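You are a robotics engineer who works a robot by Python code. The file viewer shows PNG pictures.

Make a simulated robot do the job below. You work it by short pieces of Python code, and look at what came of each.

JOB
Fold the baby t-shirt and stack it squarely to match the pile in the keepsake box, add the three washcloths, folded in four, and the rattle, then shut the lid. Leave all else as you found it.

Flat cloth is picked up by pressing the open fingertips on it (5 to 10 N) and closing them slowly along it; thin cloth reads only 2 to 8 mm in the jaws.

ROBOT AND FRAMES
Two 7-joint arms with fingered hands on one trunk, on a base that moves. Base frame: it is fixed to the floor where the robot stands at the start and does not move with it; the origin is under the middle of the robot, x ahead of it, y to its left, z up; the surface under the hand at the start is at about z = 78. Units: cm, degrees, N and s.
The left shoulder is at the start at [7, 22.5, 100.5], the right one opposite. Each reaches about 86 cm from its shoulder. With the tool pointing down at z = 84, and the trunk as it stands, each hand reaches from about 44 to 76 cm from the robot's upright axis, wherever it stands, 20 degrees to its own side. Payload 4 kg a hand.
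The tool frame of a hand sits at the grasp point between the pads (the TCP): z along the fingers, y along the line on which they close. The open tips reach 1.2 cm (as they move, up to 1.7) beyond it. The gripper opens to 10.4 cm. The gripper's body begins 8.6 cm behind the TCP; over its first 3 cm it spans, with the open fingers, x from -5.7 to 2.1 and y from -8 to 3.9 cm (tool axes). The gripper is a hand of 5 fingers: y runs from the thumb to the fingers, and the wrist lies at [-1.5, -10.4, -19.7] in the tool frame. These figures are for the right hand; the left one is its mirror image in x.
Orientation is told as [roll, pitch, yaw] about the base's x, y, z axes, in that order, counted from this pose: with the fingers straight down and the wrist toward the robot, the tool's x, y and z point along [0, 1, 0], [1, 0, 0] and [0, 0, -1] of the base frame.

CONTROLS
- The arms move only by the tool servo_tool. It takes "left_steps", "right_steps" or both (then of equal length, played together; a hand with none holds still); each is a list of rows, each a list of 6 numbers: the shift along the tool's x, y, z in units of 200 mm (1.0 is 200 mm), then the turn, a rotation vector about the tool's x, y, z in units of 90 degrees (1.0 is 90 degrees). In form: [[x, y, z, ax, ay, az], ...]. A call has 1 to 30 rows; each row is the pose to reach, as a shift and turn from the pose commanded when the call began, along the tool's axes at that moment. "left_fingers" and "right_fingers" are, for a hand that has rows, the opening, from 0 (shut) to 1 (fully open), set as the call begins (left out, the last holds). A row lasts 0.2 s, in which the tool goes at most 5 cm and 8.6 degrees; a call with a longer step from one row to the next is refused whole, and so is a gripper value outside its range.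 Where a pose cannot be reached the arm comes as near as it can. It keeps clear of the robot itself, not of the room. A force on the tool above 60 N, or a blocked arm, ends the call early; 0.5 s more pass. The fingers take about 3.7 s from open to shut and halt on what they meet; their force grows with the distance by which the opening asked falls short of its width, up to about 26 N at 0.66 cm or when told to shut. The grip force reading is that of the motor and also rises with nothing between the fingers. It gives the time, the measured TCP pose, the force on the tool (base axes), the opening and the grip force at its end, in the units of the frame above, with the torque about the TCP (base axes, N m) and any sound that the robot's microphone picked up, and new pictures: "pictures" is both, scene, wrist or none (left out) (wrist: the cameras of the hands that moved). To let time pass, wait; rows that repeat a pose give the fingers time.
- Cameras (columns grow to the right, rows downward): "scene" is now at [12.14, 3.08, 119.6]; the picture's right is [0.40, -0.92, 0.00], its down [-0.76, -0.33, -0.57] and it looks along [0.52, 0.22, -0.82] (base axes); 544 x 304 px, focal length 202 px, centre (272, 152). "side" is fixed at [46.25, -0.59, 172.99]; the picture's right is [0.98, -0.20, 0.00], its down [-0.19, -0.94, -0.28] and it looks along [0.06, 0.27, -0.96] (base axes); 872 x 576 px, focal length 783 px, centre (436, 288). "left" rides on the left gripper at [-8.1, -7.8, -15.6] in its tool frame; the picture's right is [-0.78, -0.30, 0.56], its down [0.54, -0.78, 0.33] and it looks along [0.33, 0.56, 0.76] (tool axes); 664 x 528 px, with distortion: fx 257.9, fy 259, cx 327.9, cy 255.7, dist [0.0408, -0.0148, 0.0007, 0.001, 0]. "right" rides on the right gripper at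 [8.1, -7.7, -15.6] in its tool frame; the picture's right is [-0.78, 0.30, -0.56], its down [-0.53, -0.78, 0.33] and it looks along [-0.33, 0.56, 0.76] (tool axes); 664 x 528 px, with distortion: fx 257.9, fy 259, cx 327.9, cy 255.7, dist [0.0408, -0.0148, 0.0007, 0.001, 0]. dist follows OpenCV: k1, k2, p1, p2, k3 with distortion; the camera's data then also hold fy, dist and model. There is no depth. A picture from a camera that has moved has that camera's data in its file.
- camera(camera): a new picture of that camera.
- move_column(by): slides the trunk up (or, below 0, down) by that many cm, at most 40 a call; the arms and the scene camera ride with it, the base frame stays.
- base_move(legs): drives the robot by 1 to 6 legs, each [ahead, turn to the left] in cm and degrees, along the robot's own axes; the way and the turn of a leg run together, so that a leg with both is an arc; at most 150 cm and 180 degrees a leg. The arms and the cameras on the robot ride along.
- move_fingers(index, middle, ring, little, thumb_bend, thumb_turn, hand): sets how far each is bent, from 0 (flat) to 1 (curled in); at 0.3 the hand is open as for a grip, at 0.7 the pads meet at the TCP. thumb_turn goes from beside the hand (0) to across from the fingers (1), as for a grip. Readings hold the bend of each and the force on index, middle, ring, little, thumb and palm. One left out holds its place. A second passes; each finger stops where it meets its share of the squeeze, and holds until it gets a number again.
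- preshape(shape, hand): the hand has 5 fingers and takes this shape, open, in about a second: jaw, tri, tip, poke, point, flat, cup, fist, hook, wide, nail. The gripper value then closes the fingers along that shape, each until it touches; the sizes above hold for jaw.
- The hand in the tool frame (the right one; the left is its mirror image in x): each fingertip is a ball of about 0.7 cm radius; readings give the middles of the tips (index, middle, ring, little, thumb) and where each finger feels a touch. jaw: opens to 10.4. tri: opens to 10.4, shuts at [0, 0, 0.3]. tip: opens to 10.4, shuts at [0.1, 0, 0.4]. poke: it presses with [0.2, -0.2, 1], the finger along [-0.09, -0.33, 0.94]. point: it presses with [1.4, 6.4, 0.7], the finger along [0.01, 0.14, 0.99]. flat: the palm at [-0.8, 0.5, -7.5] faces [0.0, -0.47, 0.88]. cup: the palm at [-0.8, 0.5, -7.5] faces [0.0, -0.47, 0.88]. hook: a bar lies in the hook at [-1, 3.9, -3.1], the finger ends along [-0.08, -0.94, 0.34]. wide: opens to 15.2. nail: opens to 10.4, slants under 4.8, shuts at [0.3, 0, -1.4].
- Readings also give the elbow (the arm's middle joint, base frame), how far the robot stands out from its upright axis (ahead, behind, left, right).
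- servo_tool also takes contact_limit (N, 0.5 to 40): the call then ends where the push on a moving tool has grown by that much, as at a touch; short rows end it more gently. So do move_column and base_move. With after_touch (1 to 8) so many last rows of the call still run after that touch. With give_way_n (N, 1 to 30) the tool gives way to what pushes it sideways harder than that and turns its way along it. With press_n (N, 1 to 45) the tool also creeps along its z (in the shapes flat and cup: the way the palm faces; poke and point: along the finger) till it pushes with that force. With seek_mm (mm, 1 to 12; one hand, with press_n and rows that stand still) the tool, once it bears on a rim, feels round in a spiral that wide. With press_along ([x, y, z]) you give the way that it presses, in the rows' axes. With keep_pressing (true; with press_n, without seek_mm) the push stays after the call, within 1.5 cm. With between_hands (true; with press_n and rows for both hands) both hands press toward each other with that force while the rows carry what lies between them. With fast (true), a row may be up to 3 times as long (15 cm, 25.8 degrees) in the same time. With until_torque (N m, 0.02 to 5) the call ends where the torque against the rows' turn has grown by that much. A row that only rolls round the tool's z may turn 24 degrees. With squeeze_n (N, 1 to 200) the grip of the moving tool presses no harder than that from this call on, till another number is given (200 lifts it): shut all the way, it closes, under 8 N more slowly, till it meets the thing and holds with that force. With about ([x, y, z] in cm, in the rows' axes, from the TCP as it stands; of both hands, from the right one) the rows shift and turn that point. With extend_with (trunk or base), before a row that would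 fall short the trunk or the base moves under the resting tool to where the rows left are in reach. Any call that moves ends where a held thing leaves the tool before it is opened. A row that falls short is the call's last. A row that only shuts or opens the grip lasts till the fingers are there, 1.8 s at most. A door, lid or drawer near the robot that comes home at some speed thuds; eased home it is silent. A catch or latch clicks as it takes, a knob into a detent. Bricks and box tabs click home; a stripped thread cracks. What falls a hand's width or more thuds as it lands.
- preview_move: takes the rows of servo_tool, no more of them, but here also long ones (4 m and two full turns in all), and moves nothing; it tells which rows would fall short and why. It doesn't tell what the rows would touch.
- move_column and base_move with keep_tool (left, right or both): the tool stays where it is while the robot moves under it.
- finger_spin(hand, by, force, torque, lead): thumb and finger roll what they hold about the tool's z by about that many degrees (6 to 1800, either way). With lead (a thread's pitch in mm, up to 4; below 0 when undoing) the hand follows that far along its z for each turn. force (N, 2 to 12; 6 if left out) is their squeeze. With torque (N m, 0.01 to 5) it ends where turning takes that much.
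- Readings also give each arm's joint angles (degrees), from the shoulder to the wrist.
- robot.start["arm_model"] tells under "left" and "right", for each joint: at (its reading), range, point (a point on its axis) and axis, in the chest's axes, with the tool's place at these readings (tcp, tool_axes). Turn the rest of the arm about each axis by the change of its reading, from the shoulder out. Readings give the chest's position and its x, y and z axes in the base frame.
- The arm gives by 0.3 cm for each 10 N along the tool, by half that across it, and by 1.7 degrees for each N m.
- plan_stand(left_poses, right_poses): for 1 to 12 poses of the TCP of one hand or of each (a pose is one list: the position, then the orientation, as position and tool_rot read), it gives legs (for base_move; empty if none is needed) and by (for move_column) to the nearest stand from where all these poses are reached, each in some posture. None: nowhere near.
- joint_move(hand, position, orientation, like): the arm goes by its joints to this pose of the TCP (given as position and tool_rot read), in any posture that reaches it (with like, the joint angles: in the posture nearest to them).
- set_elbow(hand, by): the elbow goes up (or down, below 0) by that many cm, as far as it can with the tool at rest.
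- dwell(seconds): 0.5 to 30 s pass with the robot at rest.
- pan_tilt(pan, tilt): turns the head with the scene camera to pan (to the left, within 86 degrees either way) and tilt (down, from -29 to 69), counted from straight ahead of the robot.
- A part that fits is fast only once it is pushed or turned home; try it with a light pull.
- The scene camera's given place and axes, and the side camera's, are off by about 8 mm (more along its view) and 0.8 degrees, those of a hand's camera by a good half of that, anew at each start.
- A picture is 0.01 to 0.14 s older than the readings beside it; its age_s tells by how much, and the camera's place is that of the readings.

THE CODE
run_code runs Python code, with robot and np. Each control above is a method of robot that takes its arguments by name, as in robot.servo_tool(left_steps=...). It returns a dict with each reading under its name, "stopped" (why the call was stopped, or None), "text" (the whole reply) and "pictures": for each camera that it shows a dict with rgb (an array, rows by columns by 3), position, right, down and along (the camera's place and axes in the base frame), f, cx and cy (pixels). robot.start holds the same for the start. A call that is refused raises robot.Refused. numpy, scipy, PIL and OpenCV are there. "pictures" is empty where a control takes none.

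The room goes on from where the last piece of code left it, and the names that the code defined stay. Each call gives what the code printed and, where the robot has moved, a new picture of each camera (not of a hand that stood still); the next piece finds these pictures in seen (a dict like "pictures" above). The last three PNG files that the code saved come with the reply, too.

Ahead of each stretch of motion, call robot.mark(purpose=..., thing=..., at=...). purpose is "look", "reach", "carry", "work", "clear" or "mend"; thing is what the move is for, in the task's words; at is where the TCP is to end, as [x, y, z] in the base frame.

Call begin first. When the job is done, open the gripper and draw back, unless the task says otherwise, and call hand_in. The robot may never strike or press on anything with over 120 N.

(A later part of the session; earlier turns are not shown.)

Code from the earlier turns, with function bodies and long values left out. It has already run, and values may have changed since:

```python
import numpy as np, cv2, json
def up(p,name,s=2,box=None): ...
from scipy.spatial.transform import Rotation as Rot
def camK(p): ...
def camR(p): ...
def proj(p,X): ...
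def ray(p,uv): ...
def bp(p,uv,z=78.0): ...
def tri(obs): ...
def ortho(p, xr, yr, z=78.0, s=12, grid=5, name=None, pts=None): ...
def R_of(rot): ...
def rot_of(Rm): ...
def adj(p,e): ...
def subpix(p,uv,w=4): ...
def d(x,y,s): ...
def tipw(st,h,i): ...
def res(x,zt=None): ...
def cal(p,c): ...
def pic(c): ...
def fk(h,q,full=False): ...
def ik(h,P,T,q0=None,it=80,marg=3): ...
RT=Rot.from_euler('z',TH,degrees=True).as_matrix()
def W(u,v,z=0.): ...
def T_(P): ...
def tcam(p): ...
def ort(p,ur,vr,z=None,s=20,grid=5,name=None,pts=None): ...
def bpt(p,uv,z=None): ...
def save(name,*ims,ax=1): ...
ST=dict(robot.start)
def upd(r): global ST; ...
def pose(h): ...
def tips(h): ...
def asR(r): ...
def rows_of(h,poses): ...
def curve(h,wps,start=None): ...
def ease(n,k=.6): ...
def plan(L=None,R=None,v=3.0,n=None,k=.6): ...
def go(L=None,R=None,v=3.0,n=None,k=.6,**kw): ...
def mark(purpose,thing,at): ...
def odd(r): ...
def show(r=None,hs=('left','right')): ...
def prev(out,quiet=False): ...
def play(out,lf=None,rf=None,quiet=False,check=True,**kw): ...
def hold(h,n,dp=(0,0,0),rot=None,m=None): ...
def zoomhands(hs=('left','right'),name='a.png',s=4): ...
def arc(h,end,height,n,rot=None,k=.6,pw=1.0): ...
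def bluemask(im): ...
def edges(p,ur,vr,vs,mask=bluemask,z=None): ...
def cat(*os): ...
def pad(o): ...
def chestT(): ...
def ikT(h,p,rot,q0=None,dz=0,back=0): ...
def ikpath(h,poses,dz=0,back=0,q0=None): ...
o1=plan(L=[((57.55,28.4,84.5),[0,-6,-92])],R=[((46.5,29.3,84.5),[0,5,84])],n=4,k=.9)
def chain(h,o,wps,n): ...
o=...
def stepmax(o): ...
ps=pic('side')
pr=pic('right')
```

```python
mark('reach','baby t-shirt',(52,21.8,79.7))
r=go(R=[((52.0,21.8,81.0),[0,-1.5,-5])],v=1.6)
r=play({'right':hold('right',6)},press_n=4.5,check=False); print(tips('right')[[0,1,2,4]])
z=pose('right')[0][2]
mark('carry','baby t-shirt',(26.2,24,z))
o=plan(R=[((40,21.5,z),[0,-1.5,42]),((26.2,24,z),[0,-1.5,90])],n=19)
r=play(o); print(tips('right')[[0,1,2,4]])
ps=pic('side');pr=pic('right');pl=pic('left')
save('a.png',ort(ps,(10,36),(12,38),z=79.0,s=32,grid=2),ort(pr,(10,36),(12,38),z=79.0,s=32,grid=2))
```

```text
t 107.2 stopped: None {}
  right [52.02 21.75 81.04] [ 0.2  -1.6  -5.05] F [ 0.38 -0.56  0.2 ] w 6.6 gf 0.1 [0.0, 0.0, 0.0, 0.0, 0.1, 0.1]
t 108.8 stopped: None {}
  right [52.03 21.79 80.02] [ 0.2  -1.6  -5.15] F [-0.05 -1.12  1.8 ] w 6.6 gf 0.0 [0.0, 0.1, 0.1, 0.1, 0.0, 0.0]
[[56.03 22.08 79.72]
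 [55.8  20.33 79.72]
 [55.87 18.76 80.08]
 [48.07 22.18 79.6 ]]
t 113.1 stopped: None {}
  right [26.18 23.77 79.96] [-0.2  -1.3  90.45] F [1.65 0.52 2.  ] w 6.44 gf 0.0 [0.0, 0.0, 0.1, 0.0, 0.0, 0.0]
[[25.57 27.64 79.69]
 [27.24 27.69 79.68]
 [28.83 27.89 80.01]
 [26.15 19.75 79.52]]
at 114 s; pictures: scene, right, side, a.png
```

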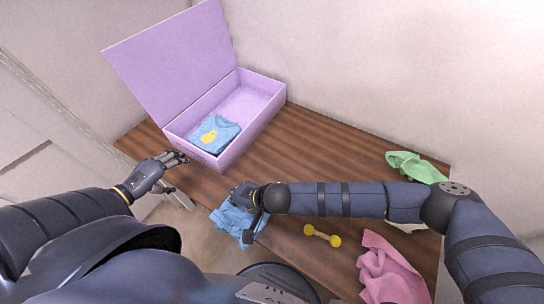

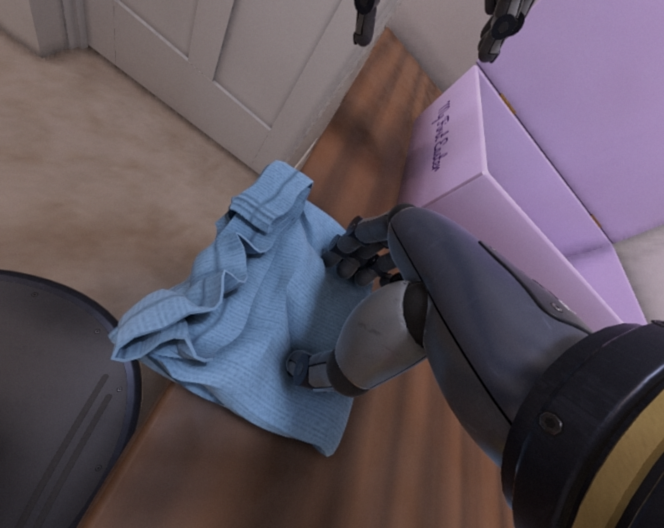

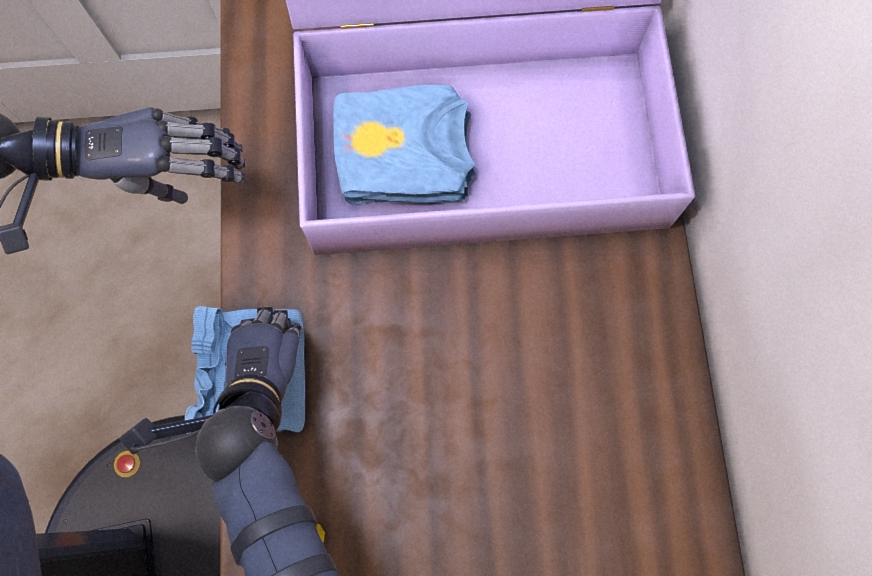

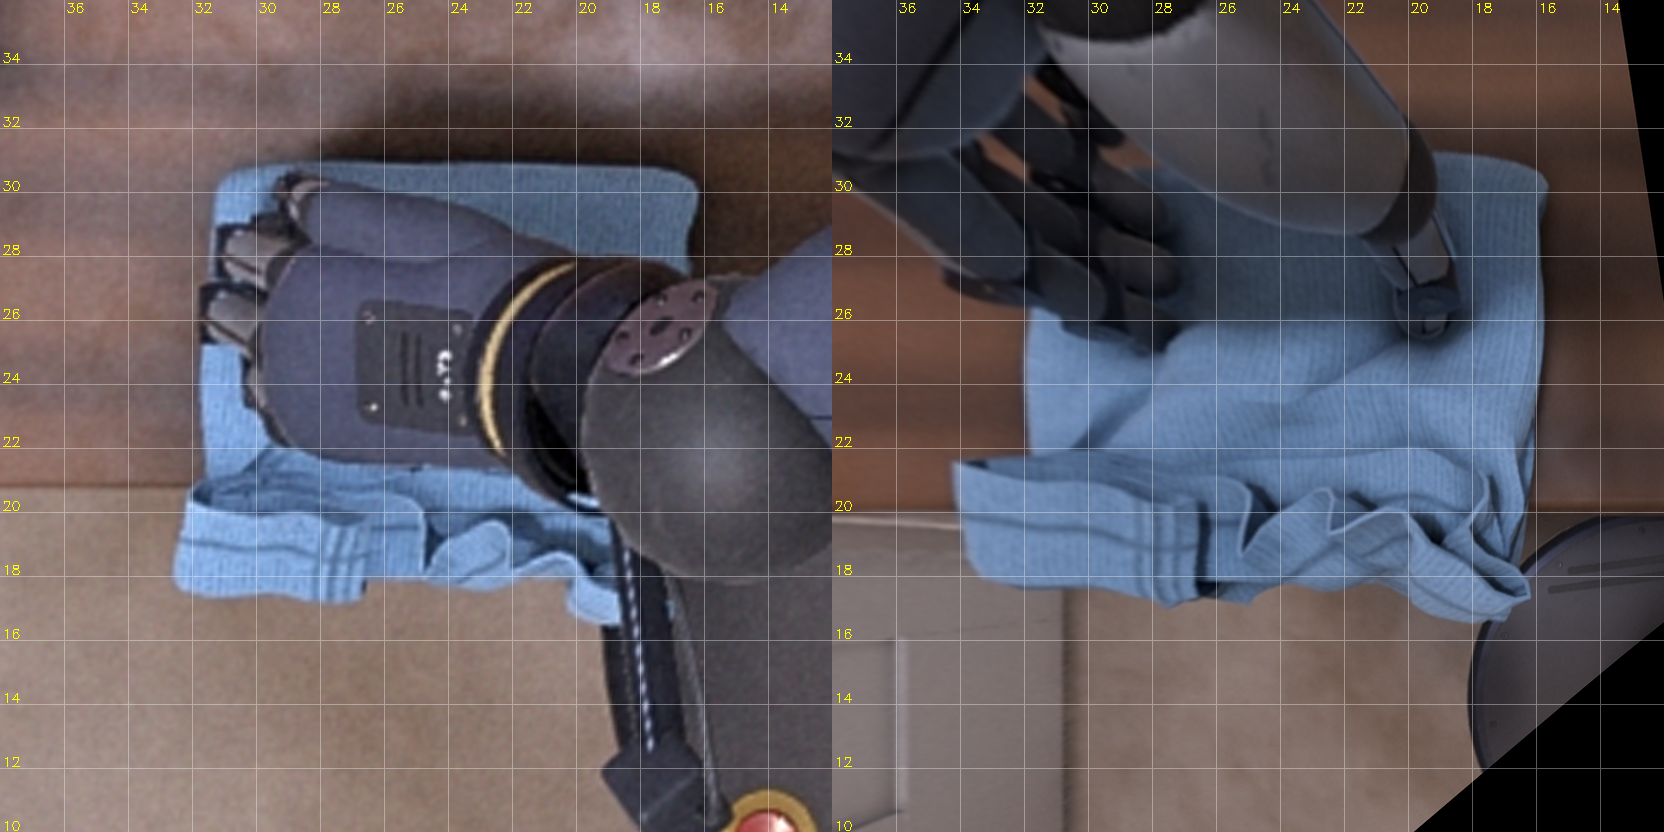

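```python
mark('reach','baby t-shirt',(12,24.5,79))
p,Rm=pose('right')
o=plan(L=[((13.5,37,84.5),[0,-62,0]),((11.5,24.5,79),[0,-86,0])],R=[(p+np.array([-2.6,0,0]),Rm)],v=3)
r=play(o,lf=.9); print(ST['left_joint angles'])
up(pic('left'),'b.png',2); up(pic('right'),'c.png',3,(60,120,420,500))
```

```text
t 116.8 stopped: None {}
  left [11.41 24.39 79.03] [ -0.2  -86.     0.15] F [-1.2   2.97  2.7 ] w 9.38 gf 0.1 [0.0, 0.0, 0.0, 0.0, 0.1, 0.0]
  right [23.57 23.86 79.97] [-0.2  -1.4  90.45] F [0.7 0.8 2.5] w 4.71 gf 0.8 [0.0, 0.0, 0.1, 0.0, 0.0, 0.0]
[-46.2, -7.0, 18.7, 72.0, 163.6, -101.6, -161.4]
at 118 s; pictures: scene, right, left, side, b.png, c.png
```

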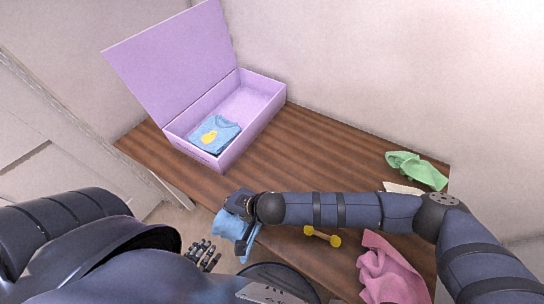

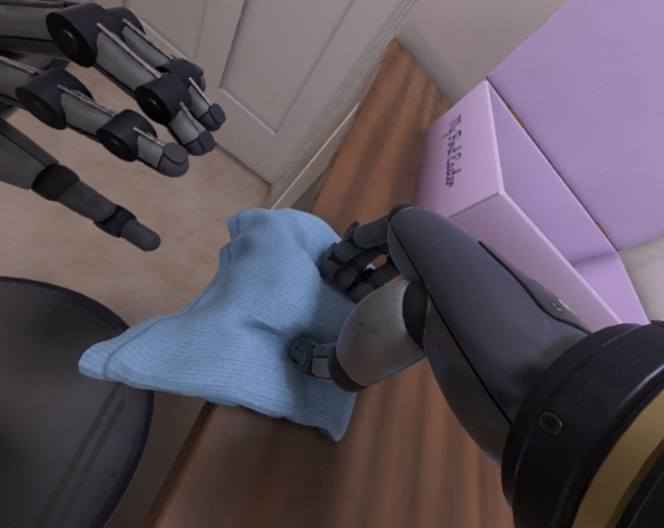

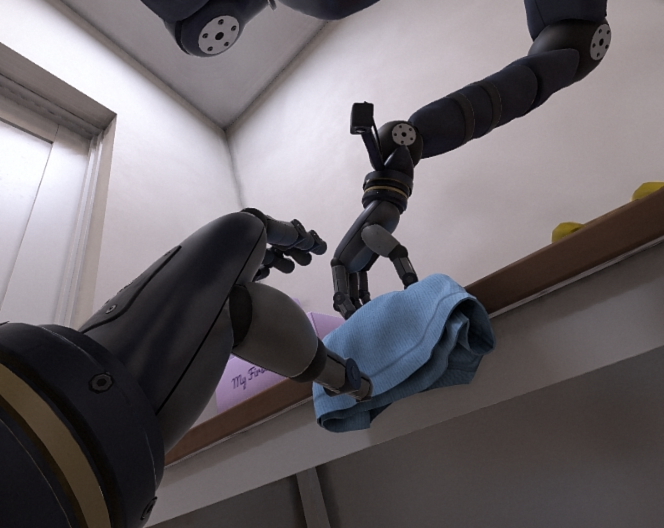

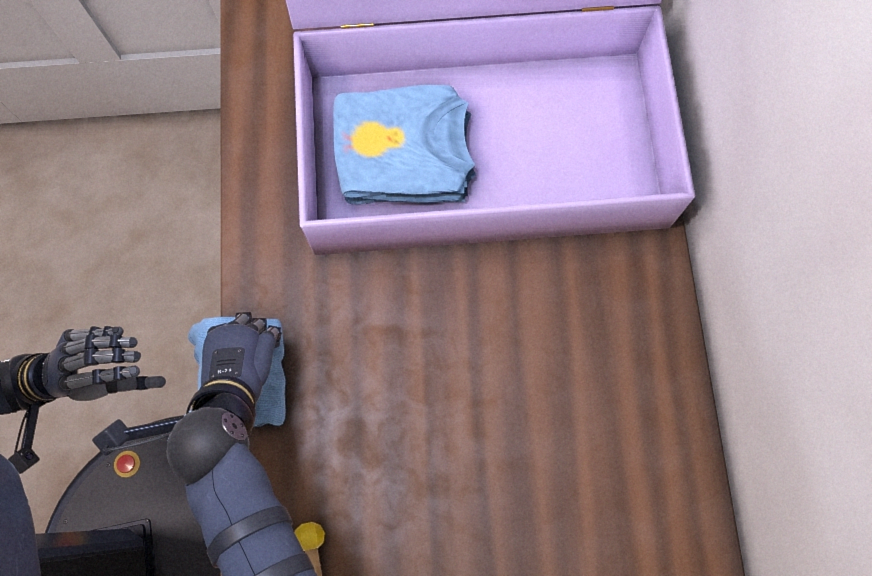

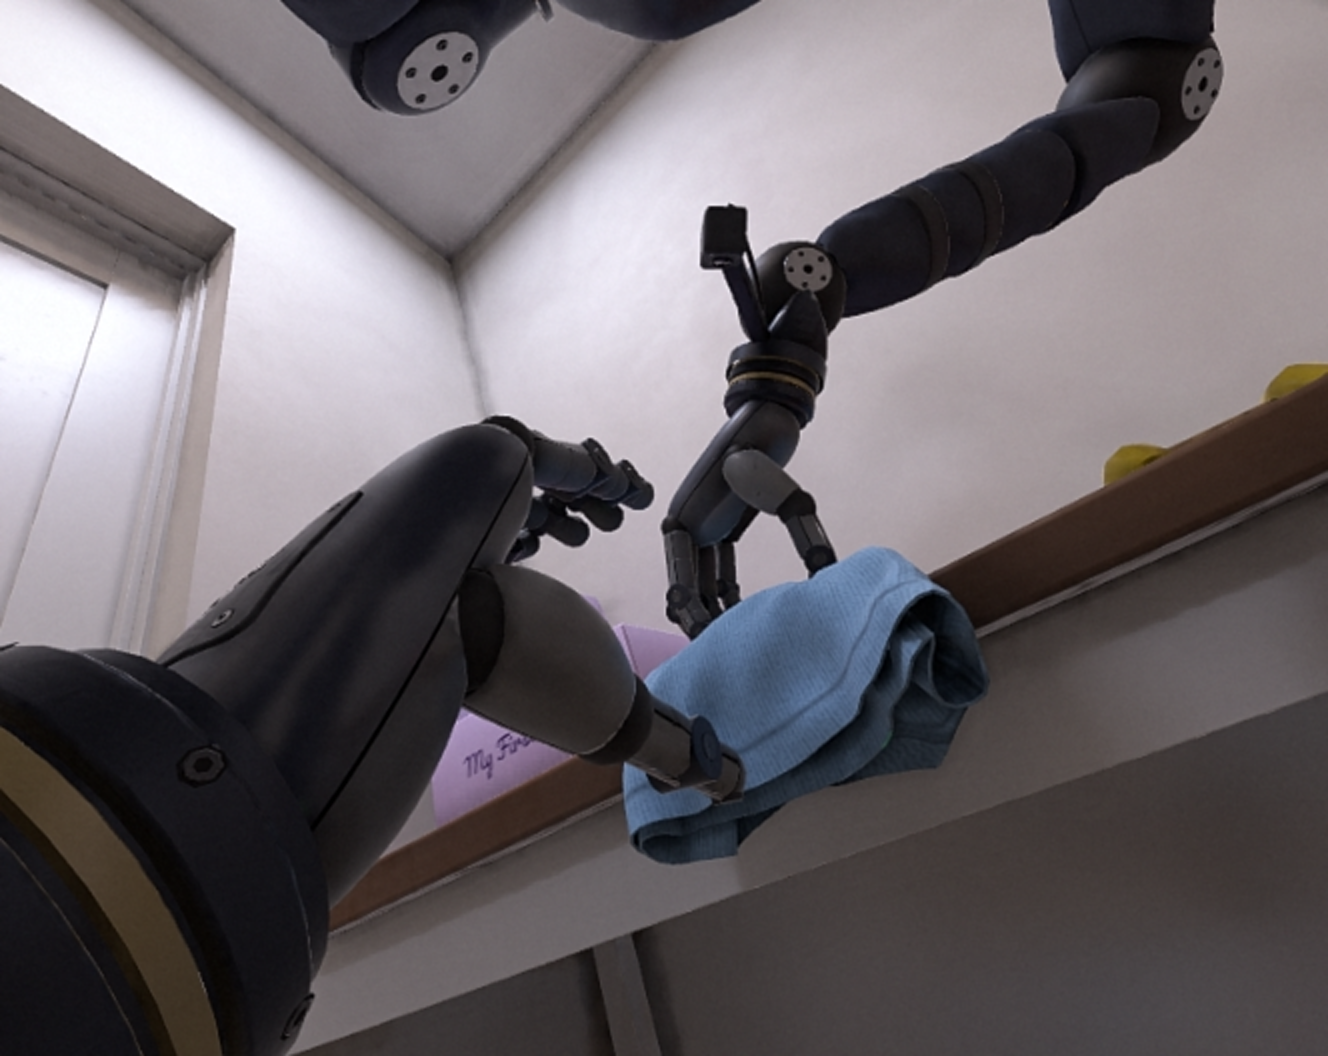

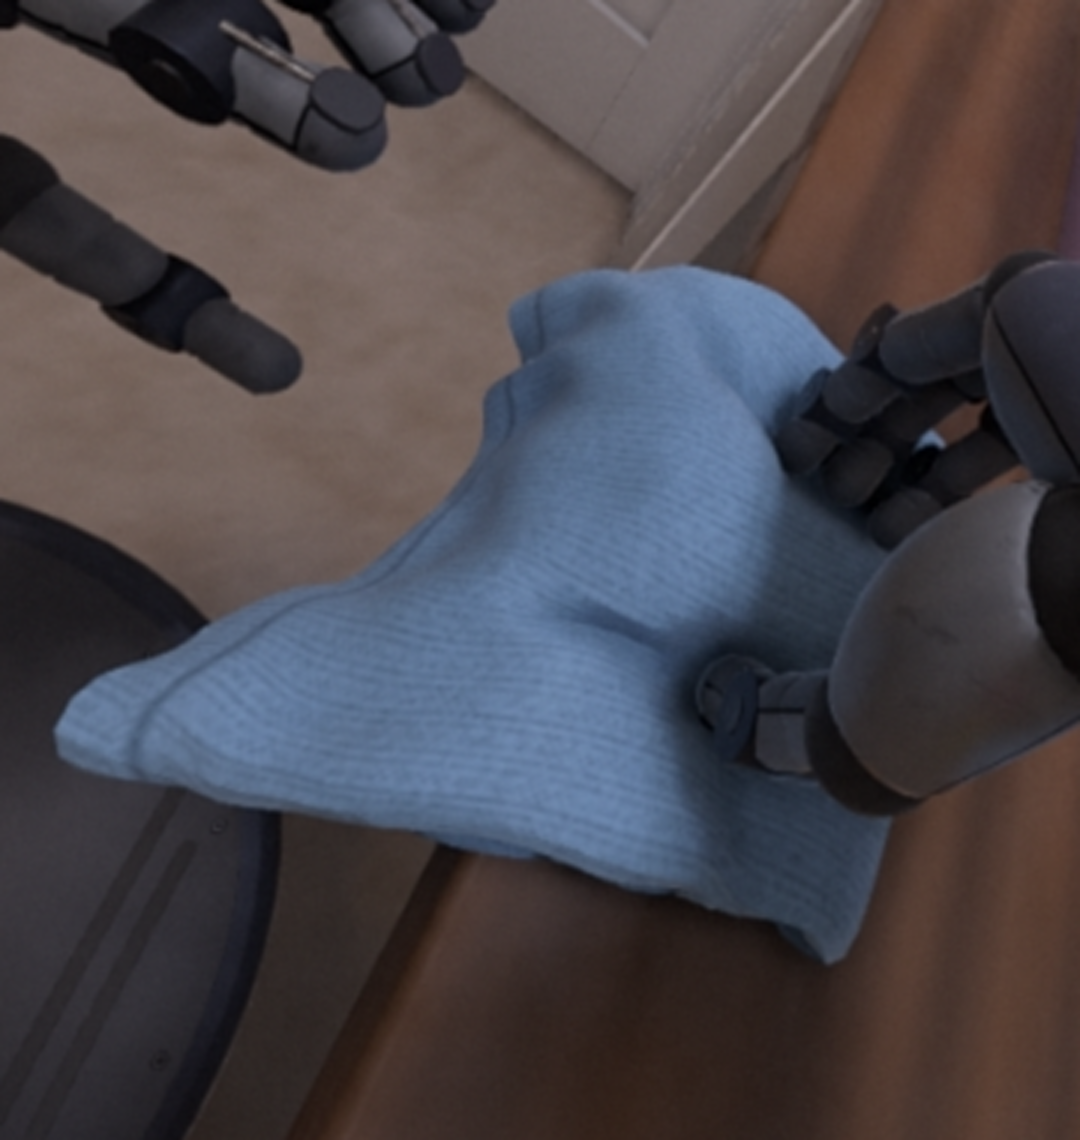

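```python
PL_a=pic('left')
mark('carry','baby t-shirt',(26.2,23.9,80))
p,Rm=pose('right')
r=go(R=[(p+np.array([2.7,0,0.1]),Rm)],n=5)
pl=pic('left');pr=pic('right');ps=pic('side')
up(pl,'a.png',5,(290,250,520,450)); up(pr,'b.png',3,(60,120,420,500))
ort(ps,(10,36),(12,38),z=79.0,s=32,grid=2,name='c.png')
```

```text
t 120.7 stopped: None {}
  right [26.29 23.8  80.03] [-0.2  -1.3  90.25] F [-1.93  0.85  0.9 ] w 4.57 gf 1.0 [0.0, 0.1, 0.0, 0.0, 0.0, 0.1]
at 121 s; pictures: scene, right, side, a.png, b.png, c.png
```

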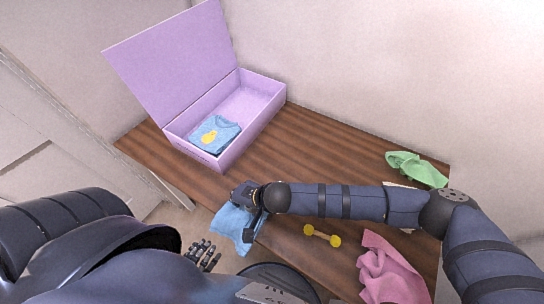

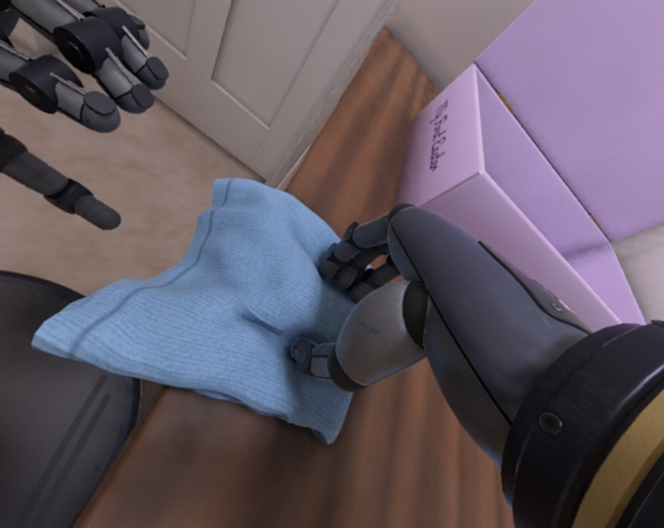

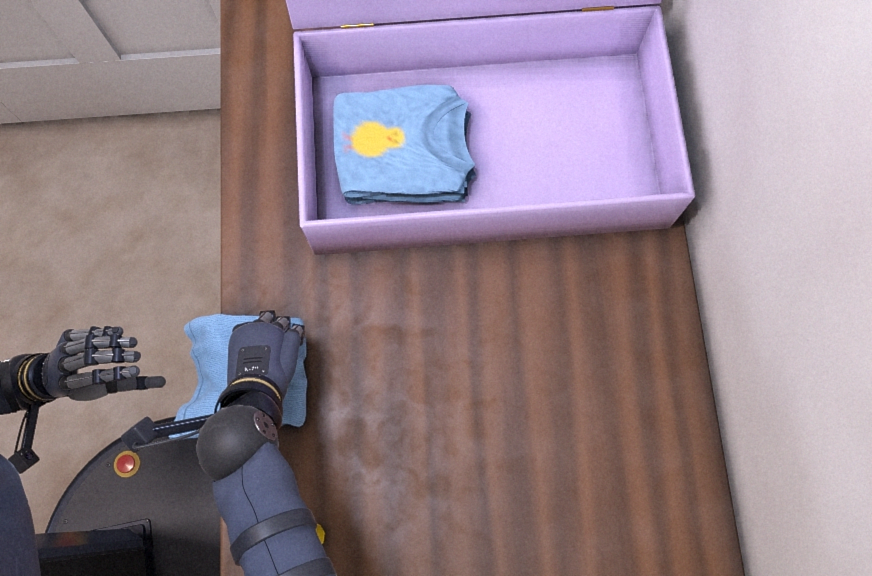

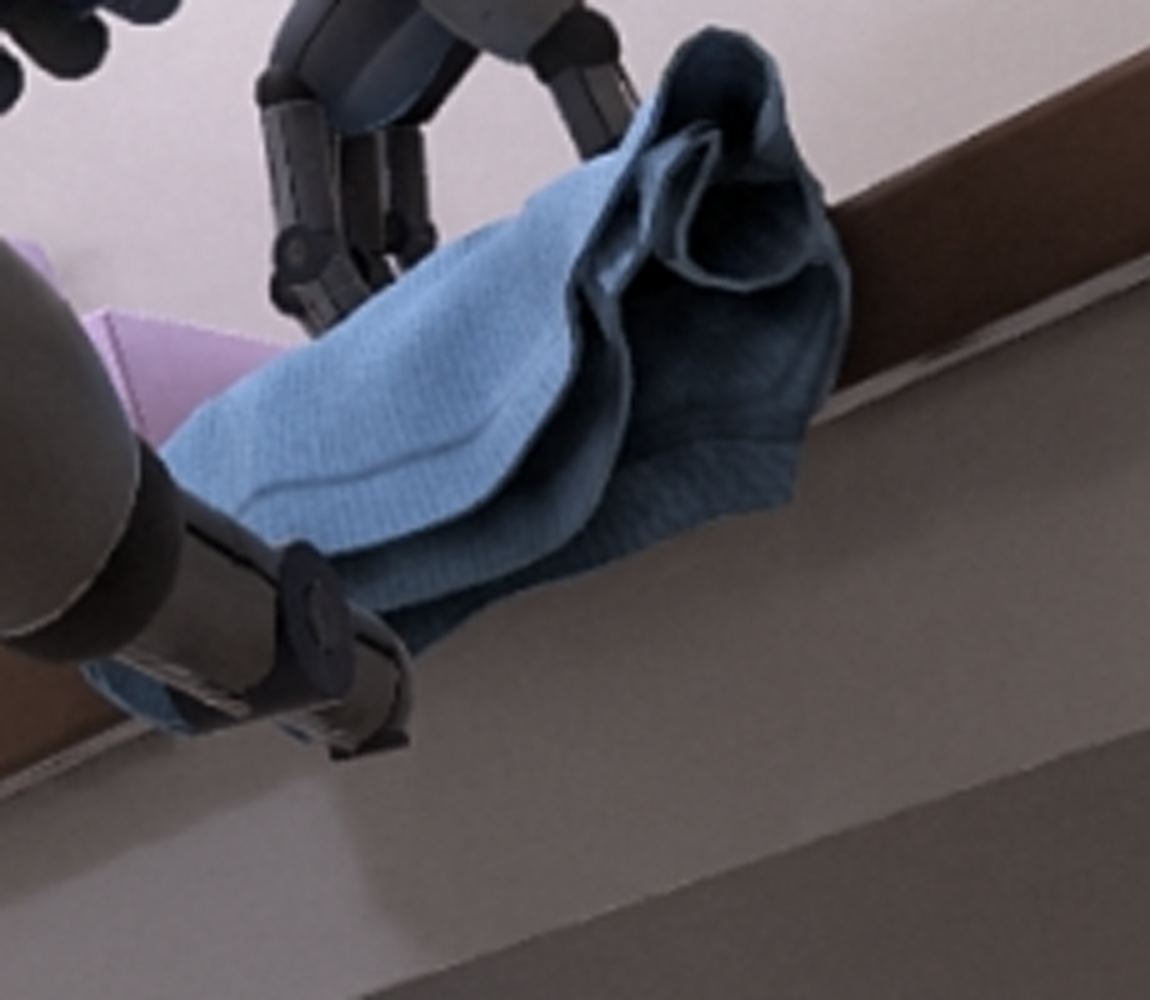

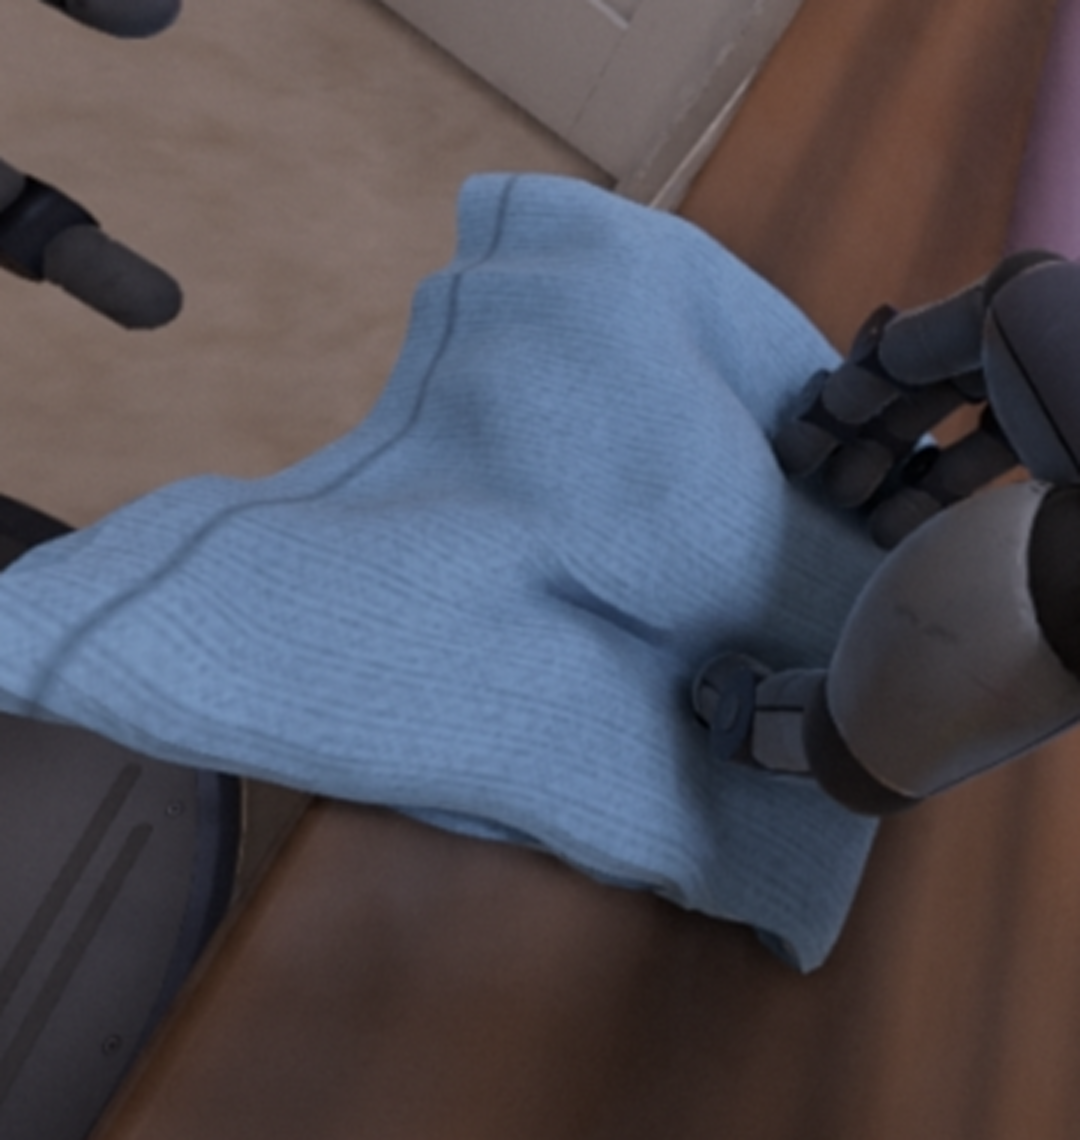

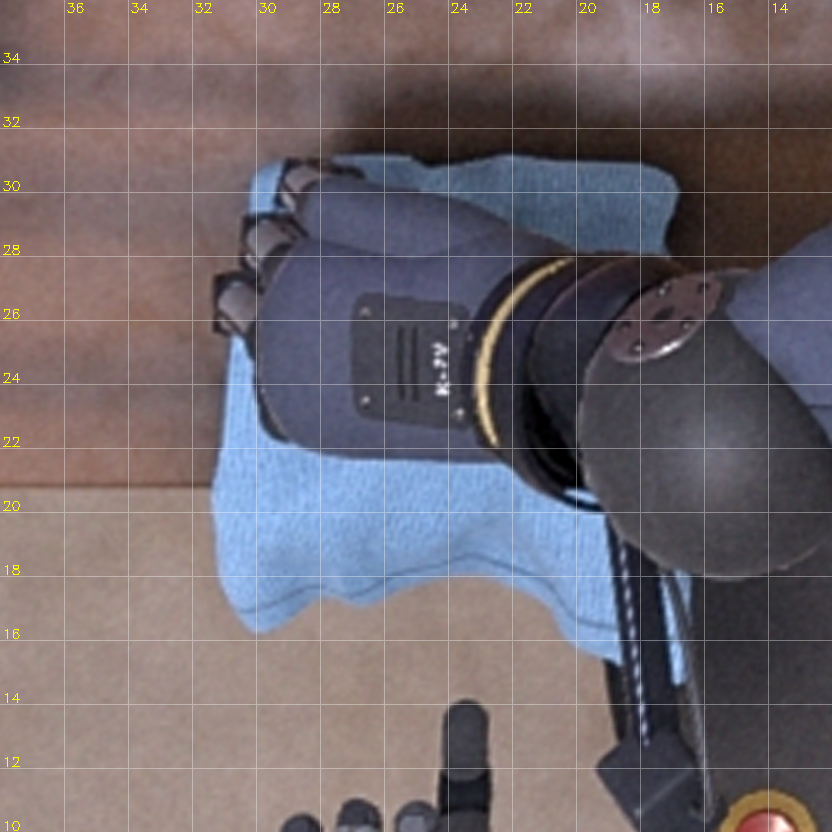

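```python
def onu(p,uv,u):
    q=tcam(p); dd=ray(q,uv); o=q['position']; return (o+dd*((u-o[0])/dd[:,0])[:,None])
def z5(x,y): return (290+(x+.5)/5-.5,250+(y+.5)/5-.5)
print('cam',tcam(pl)['position'])
print('edge top',onu(pl,[z5(900,178),z5(1140,55)],20.5))
print('edge bot',onu(pl,[z5(900,358),z5(1140,255),z5(20,765)],20.5))
for u in (21,22,23,24): print('apron top/bot',u,onu(pl,[z5(900,383),z5(1140,280),z5(600,910),z5(1140,735)],u)[:,2])
for u in (18.5,19.3,20): print('collar',u,onu(pl,[z5(792,503),z5(600,565),z5(490,603),z5(420,650),z5(305,740)],u).tolist())
for u in (16.5,17.5): print('hem',u,onu(pl,[z5(480,505),z5(340,553),z5(560,550),z5(400,610)],u))
print(tips('left'),proj(tcam(pl),tips('left')[4]))
up(pl,'a.png',2)
```

```text
cam [-4.46 16.39 72.49]
edge top [[20.5  15.81 77.58]
 [20.5  11.88 77.59]]
edge bot [[20.5  17.43 75.06]
 [20.5  13.68 74.97]
 [20.5  37.22 75.21]]
apron top/bot 21 [74.77 74.7  69.46 69.35]
apron top/bot 22 [74.86 74.79 69.35 69.22]
apron top/bot 23 [74.95 74.88 69.23 69.1 ]
apron top/bot 24 [75.04 74.96 69.11 68.98]
collar 18.5 [[18.5, 19.824932382639904, 73.6616919297089], [18.5, 22.993364463855382, 73.95093365101073], [18.5, 25.013577094310698, 74.10655961647167], [18.5, 26.53995326578595, 73.89932088103885], [18.5, 29.256116385564972, 73.36929893208011]]
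collar 19.3 [[19.3, 19.94476574612296, 73.70252588346968], [19.3, 23.22357441324782, 74.00184372850765], [19.3, 25.314163863292443, 74.16289113343963], [19.3, 26.89371339821762, 73.94843295839159], [19.3, 29.704497707357653, 73.39994698316261]]
collar 20 [[20.0, 20.049619939170633, 73.73825559301036], [20.0, 23.425008118966204, 74.04639004631746], [20.0, 25.57717728615147, 74.2121812107866], [20.0, 27.203253514095337, 73.99140602607525], [20.0, 30.09683136392625, 73.42676402785978]]
hem 16.5 [[16.5  23.75 75.27]
 [16.5  26.34 75.55]
 [16.5  22.88 74.22]
 [16.5  25.72 74.4 ]]
hem 17.5 [[17.5  24.1  75.4 ]
 [17.5  26.81 75.69]
 [17.5  23.19 74.31]
 [17.5  26.16 74.49]]
[[12.2  23.83 84.34]
 [12.19 25.52 84.3 ]
 [11.8  27.16 84.45]
 [10.13 28.61 84.31]
 [11.27 24.41 73.57]] [[358.12 384.34]]
at 121 s; pictures: a.png
```

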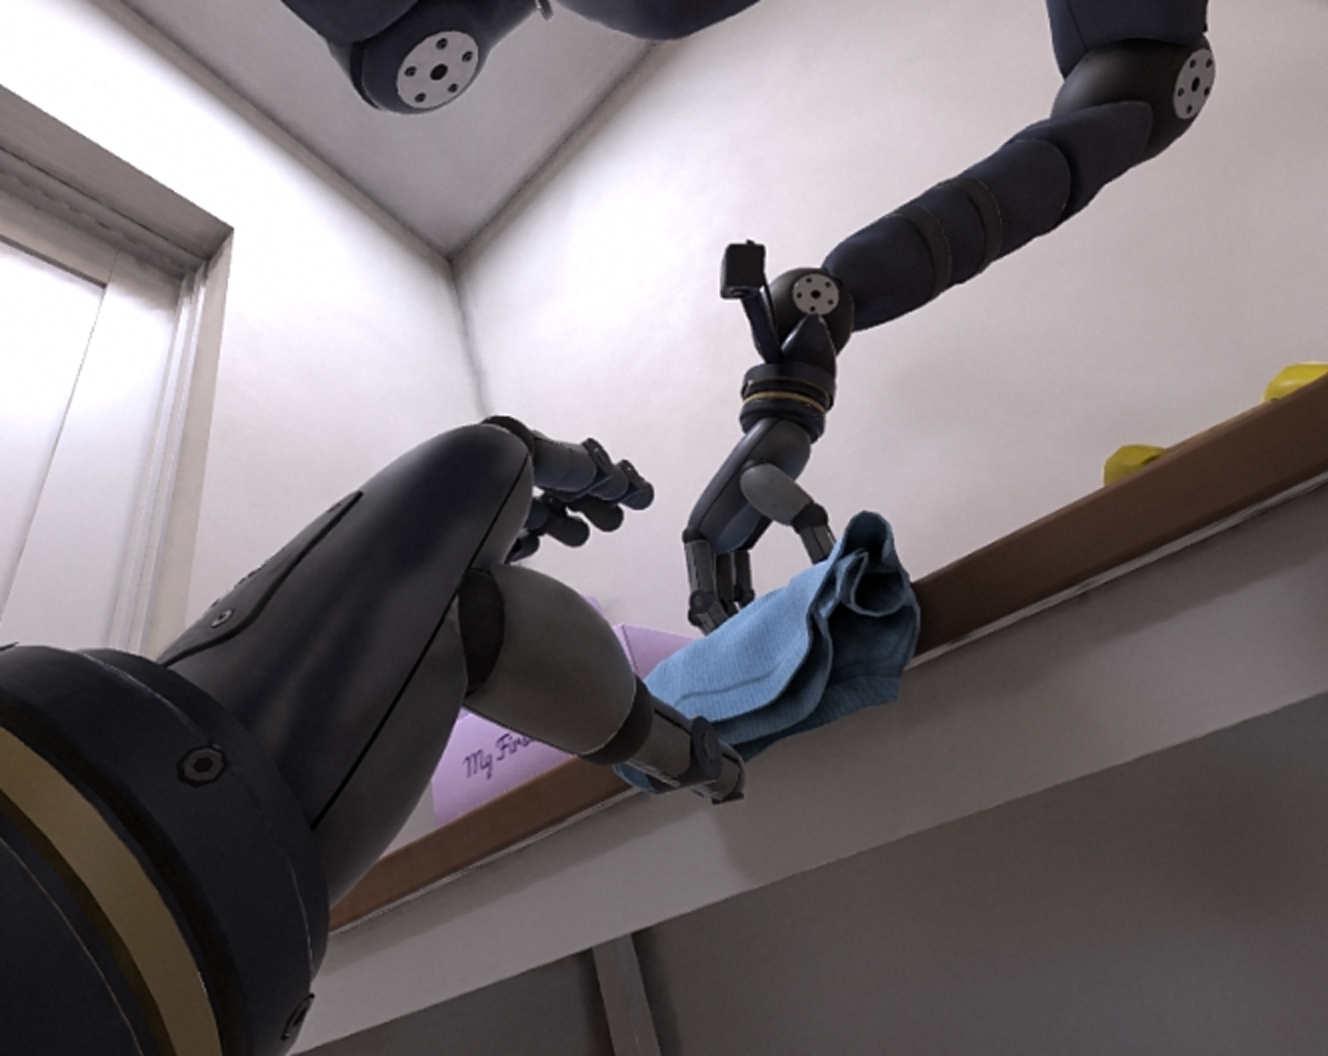

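```python
mark('reach','baby t-shirt',(19.0,24,80.5))
off=tips('left')[4]-pose('left')[0]; Rl=R_of([0,-86,0])
o=plan(L=[(np.array([15,24.0,72.5])-off,Rl),(np.array([19.35,24.0,72.6])-off,Rl)],n=6)
r=play(o); print(tips('left')[4])
up(pic('left'),'a.png',5,(270,220,500,450))
```

```text
t 123.4 stopped: None {}
  left [19.51 24.07 78.12] [  0.   -86.    -0.15] F [0.31 2.26 3.3 ] w 9.38 gf 0.1 [0.0, 0.0, 0.0, 0.1, 0.0, 0.1]
[19.37 24.07 72.64]
at 124 s; pictures: scene, left, side, a.png
```

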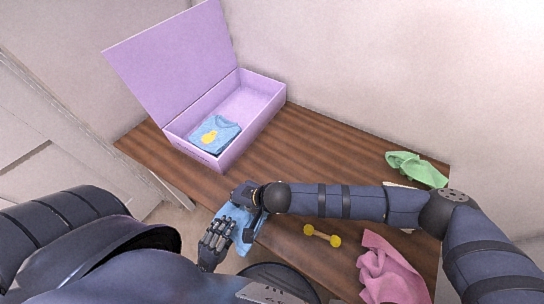

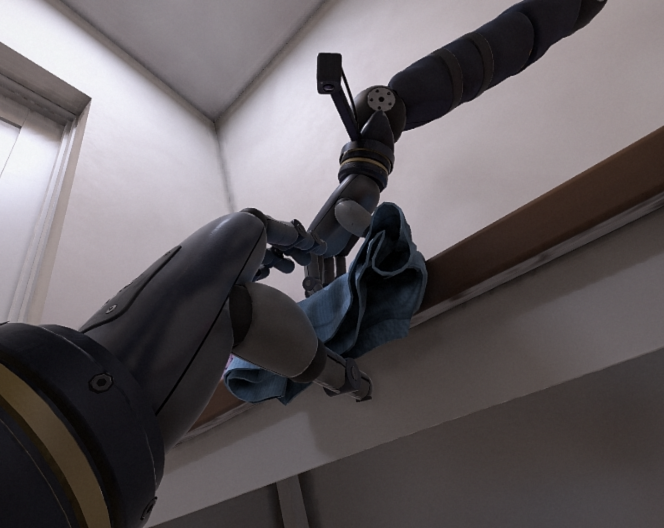

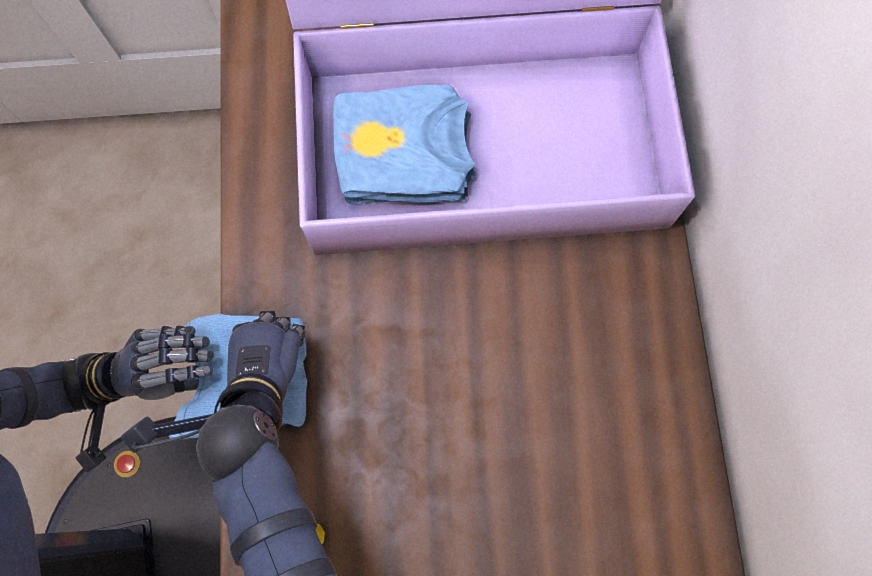

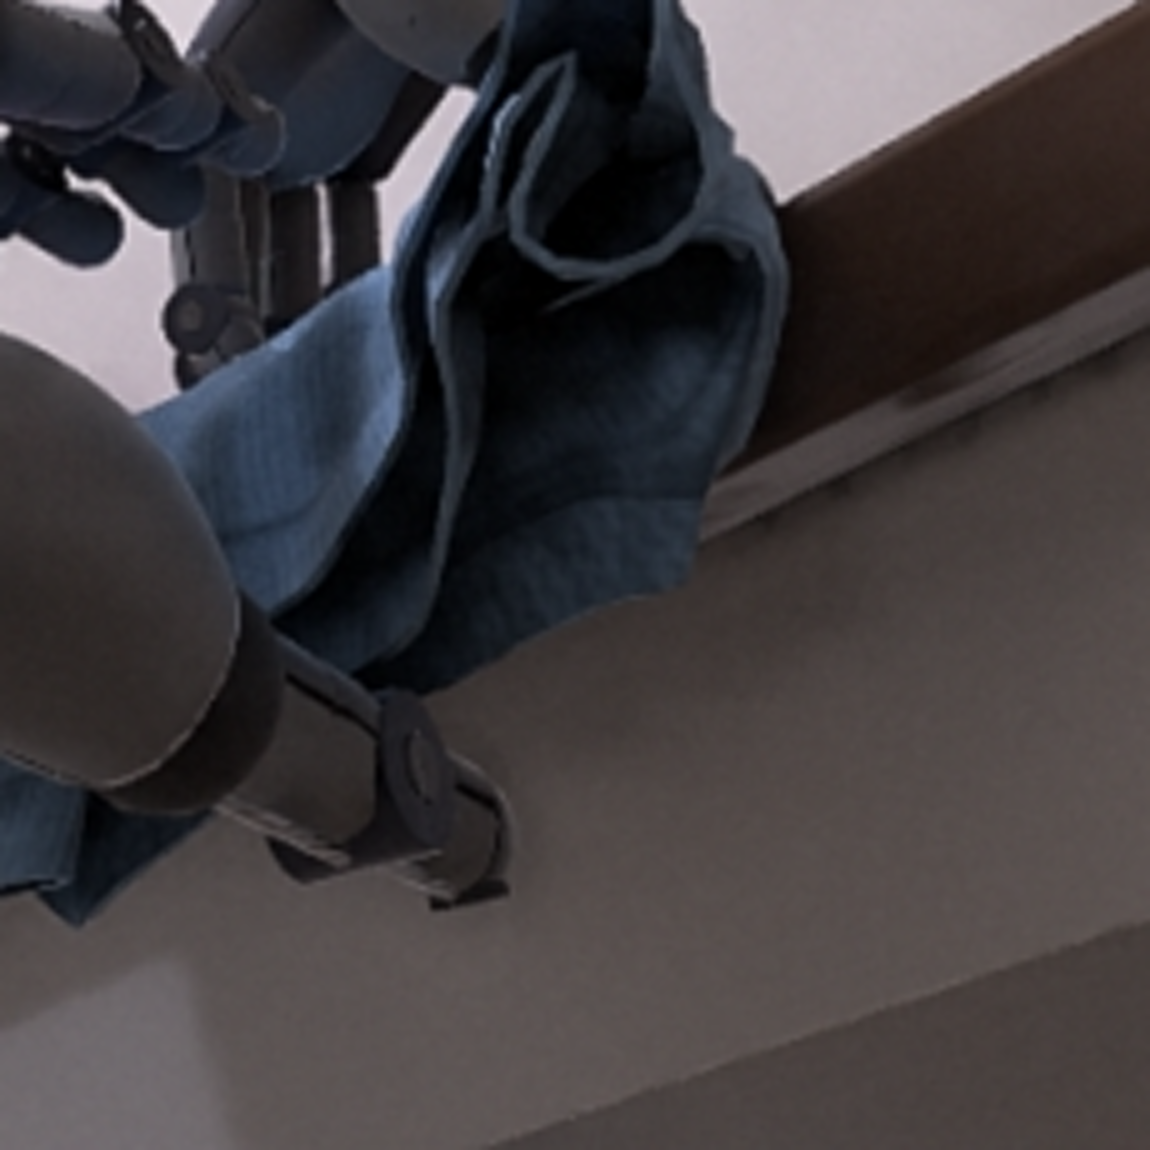

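```python
pl2=pic('left')
def zz(x,y,x0,y0,s): return (x0+(x+.5)/s-.5,y0+(y+.5)/s-.5)
def trit(obs):
    X,e=tri(obs); return T_(X),np.round(np.array(e),1).tolist()
print(trit([(pl,z5(792,503)),(pl2,zz(688,585,270,220,5))]))
print(trit([(pl,z5(305,740)),(pl2,zz(80,925,270,220,5))]))
print(trit([(pl,z5(720,515)),(pl2,zz(620,598,270,220,5))]))
for u in (18,19,20): print(u,onu(pl2,[zz(440,690,270,220,5),zz(560,625,270,220,5)],u).tolist())
print('edge',onu(pl2,[zz(900,400,270,220,5),zz(900,140,270,220,5)],20.5))
```

```text
(array([18.58, 19.82, 73.68]), [[0.1, -0.3], [-0.1, 0.4]])
(array([18.99, 29.54, 73.36]), [[0.1, 0.4], [0.0, -0.5]])
(array([20.4 , 21.19, 74.1 ]), [[0.2, -1.2], [-0.4, 1.6]])
18 [[18.0, 22.79653637391605, 73.77210635141904], [18.0, 21.148240757246878, 73.8200363383748]]
19 [[19.0, 23.266340626738348, 73.92608389244398], [19.0, 21.503338876372023, 73.97734936329975]]
20 [[20.0, 23.736144879560648, 74.08006143346893], [20.0, 21.85843699549717, 74.1346623882247]]
edge [[20.5  17.   74.78]
 [20.5  15.32 77.52]]
at 124 s; pictures: none, as the robot has not moved
```

```python
for u in (21,22,23,24,25,26):
    a=onu(pl,[z5(600,910),z5(1140,735)],u)[:,2]; b=onu(pl2,[zz(700,1072,270,220,5),zz(1140,925,270,220,5)],u)[:,2]
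    a2=onu(pl,[z5(900,383),z5(1140,280)],u)[:,2]; b2=onu(pl2,[zz(800,497,270,220,5),zz(1140,328,270,220,5)],u)[:,2]
    a3=onu(pl,[z5(900,358),z5(1140,255)],u)[:,2]; b3=onu(pl2,[zz(800,437,270,220,5),zz(1140,272,270,220,5)],u)[:,2]
    print(u,a,b,'|',a2,b2,'|',a3,b3)
print(trit([(pl,zz(632,935,0,0,2)),(pl2,(297,476))]))
```

```text
21 [69.46 69.35] [69.39 69.36] | [74.77 74.7 ] [74.39 74.42] | [75.11 75.02] [75.02 74.95]
22 [69.35 69.22] [69.26 69.24] | [74.86 74.79] [74.55 74.58] | [75.21 75.12] [75.22 75.15]
23 [69.23 69.1 ] [69.14 69.11] | [74.95 74.88] [74.72 74.75] | [75.32 75.22] [75.42 75.34]
24 [69.11 68.98] [69.01 68.98] | [75.04 74.96] [74.88 74.91] | [75.42 75.32] [75.62 75.54]
25 [68.99 68.85] [68.89 68.86] | [75.13 75.05] [75.04 75.07] | [75.52 75.42] [75.82 75.73]
26 [68.87 68.73] [68.76 68.73] | [75.22 75.14] [75.21 75.24] | [75.63 75.52] [76.02 75.93]
(array([73.53, 79.07, 62.63]), [[0.2, 0.7], [-0.2, -0.7]])
at 124 s; pictures: none, as the robot has not moved
```

```python
th=[(20.4,72.7),(21.1,72.9),(21.0,73.6),(20.2,73.8),(19.2,74.1),(18.3,74.9),(17.7,75.9),(17.7,76.7),(18.3,77.15),(19.0,77.3),(19.2,77.3)]
o={'left':[(np.array([u,24.1,z])-off,Rl) for u,z in th]}
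r=play(o); print(tips('left')[4])
up(pic('left'),'a.png',4,(220,200,520,500)); up(pic('right'),'b.png',3,(0,120,400,500))
```

```text
t 126.2 stopped: None {}
  left [19.33 24.11 82.75] [ -0.7  -85.9    0.55] F [-1.41  2.23  2.1 ] w 9.38 gf 0.0 [0.0, 0.0, 0.0, 0.0, 0.0, 0.0]
[19.19 24.1  77.27]
at 127 s; pictures: scene, left, side, a.png, b.png
```

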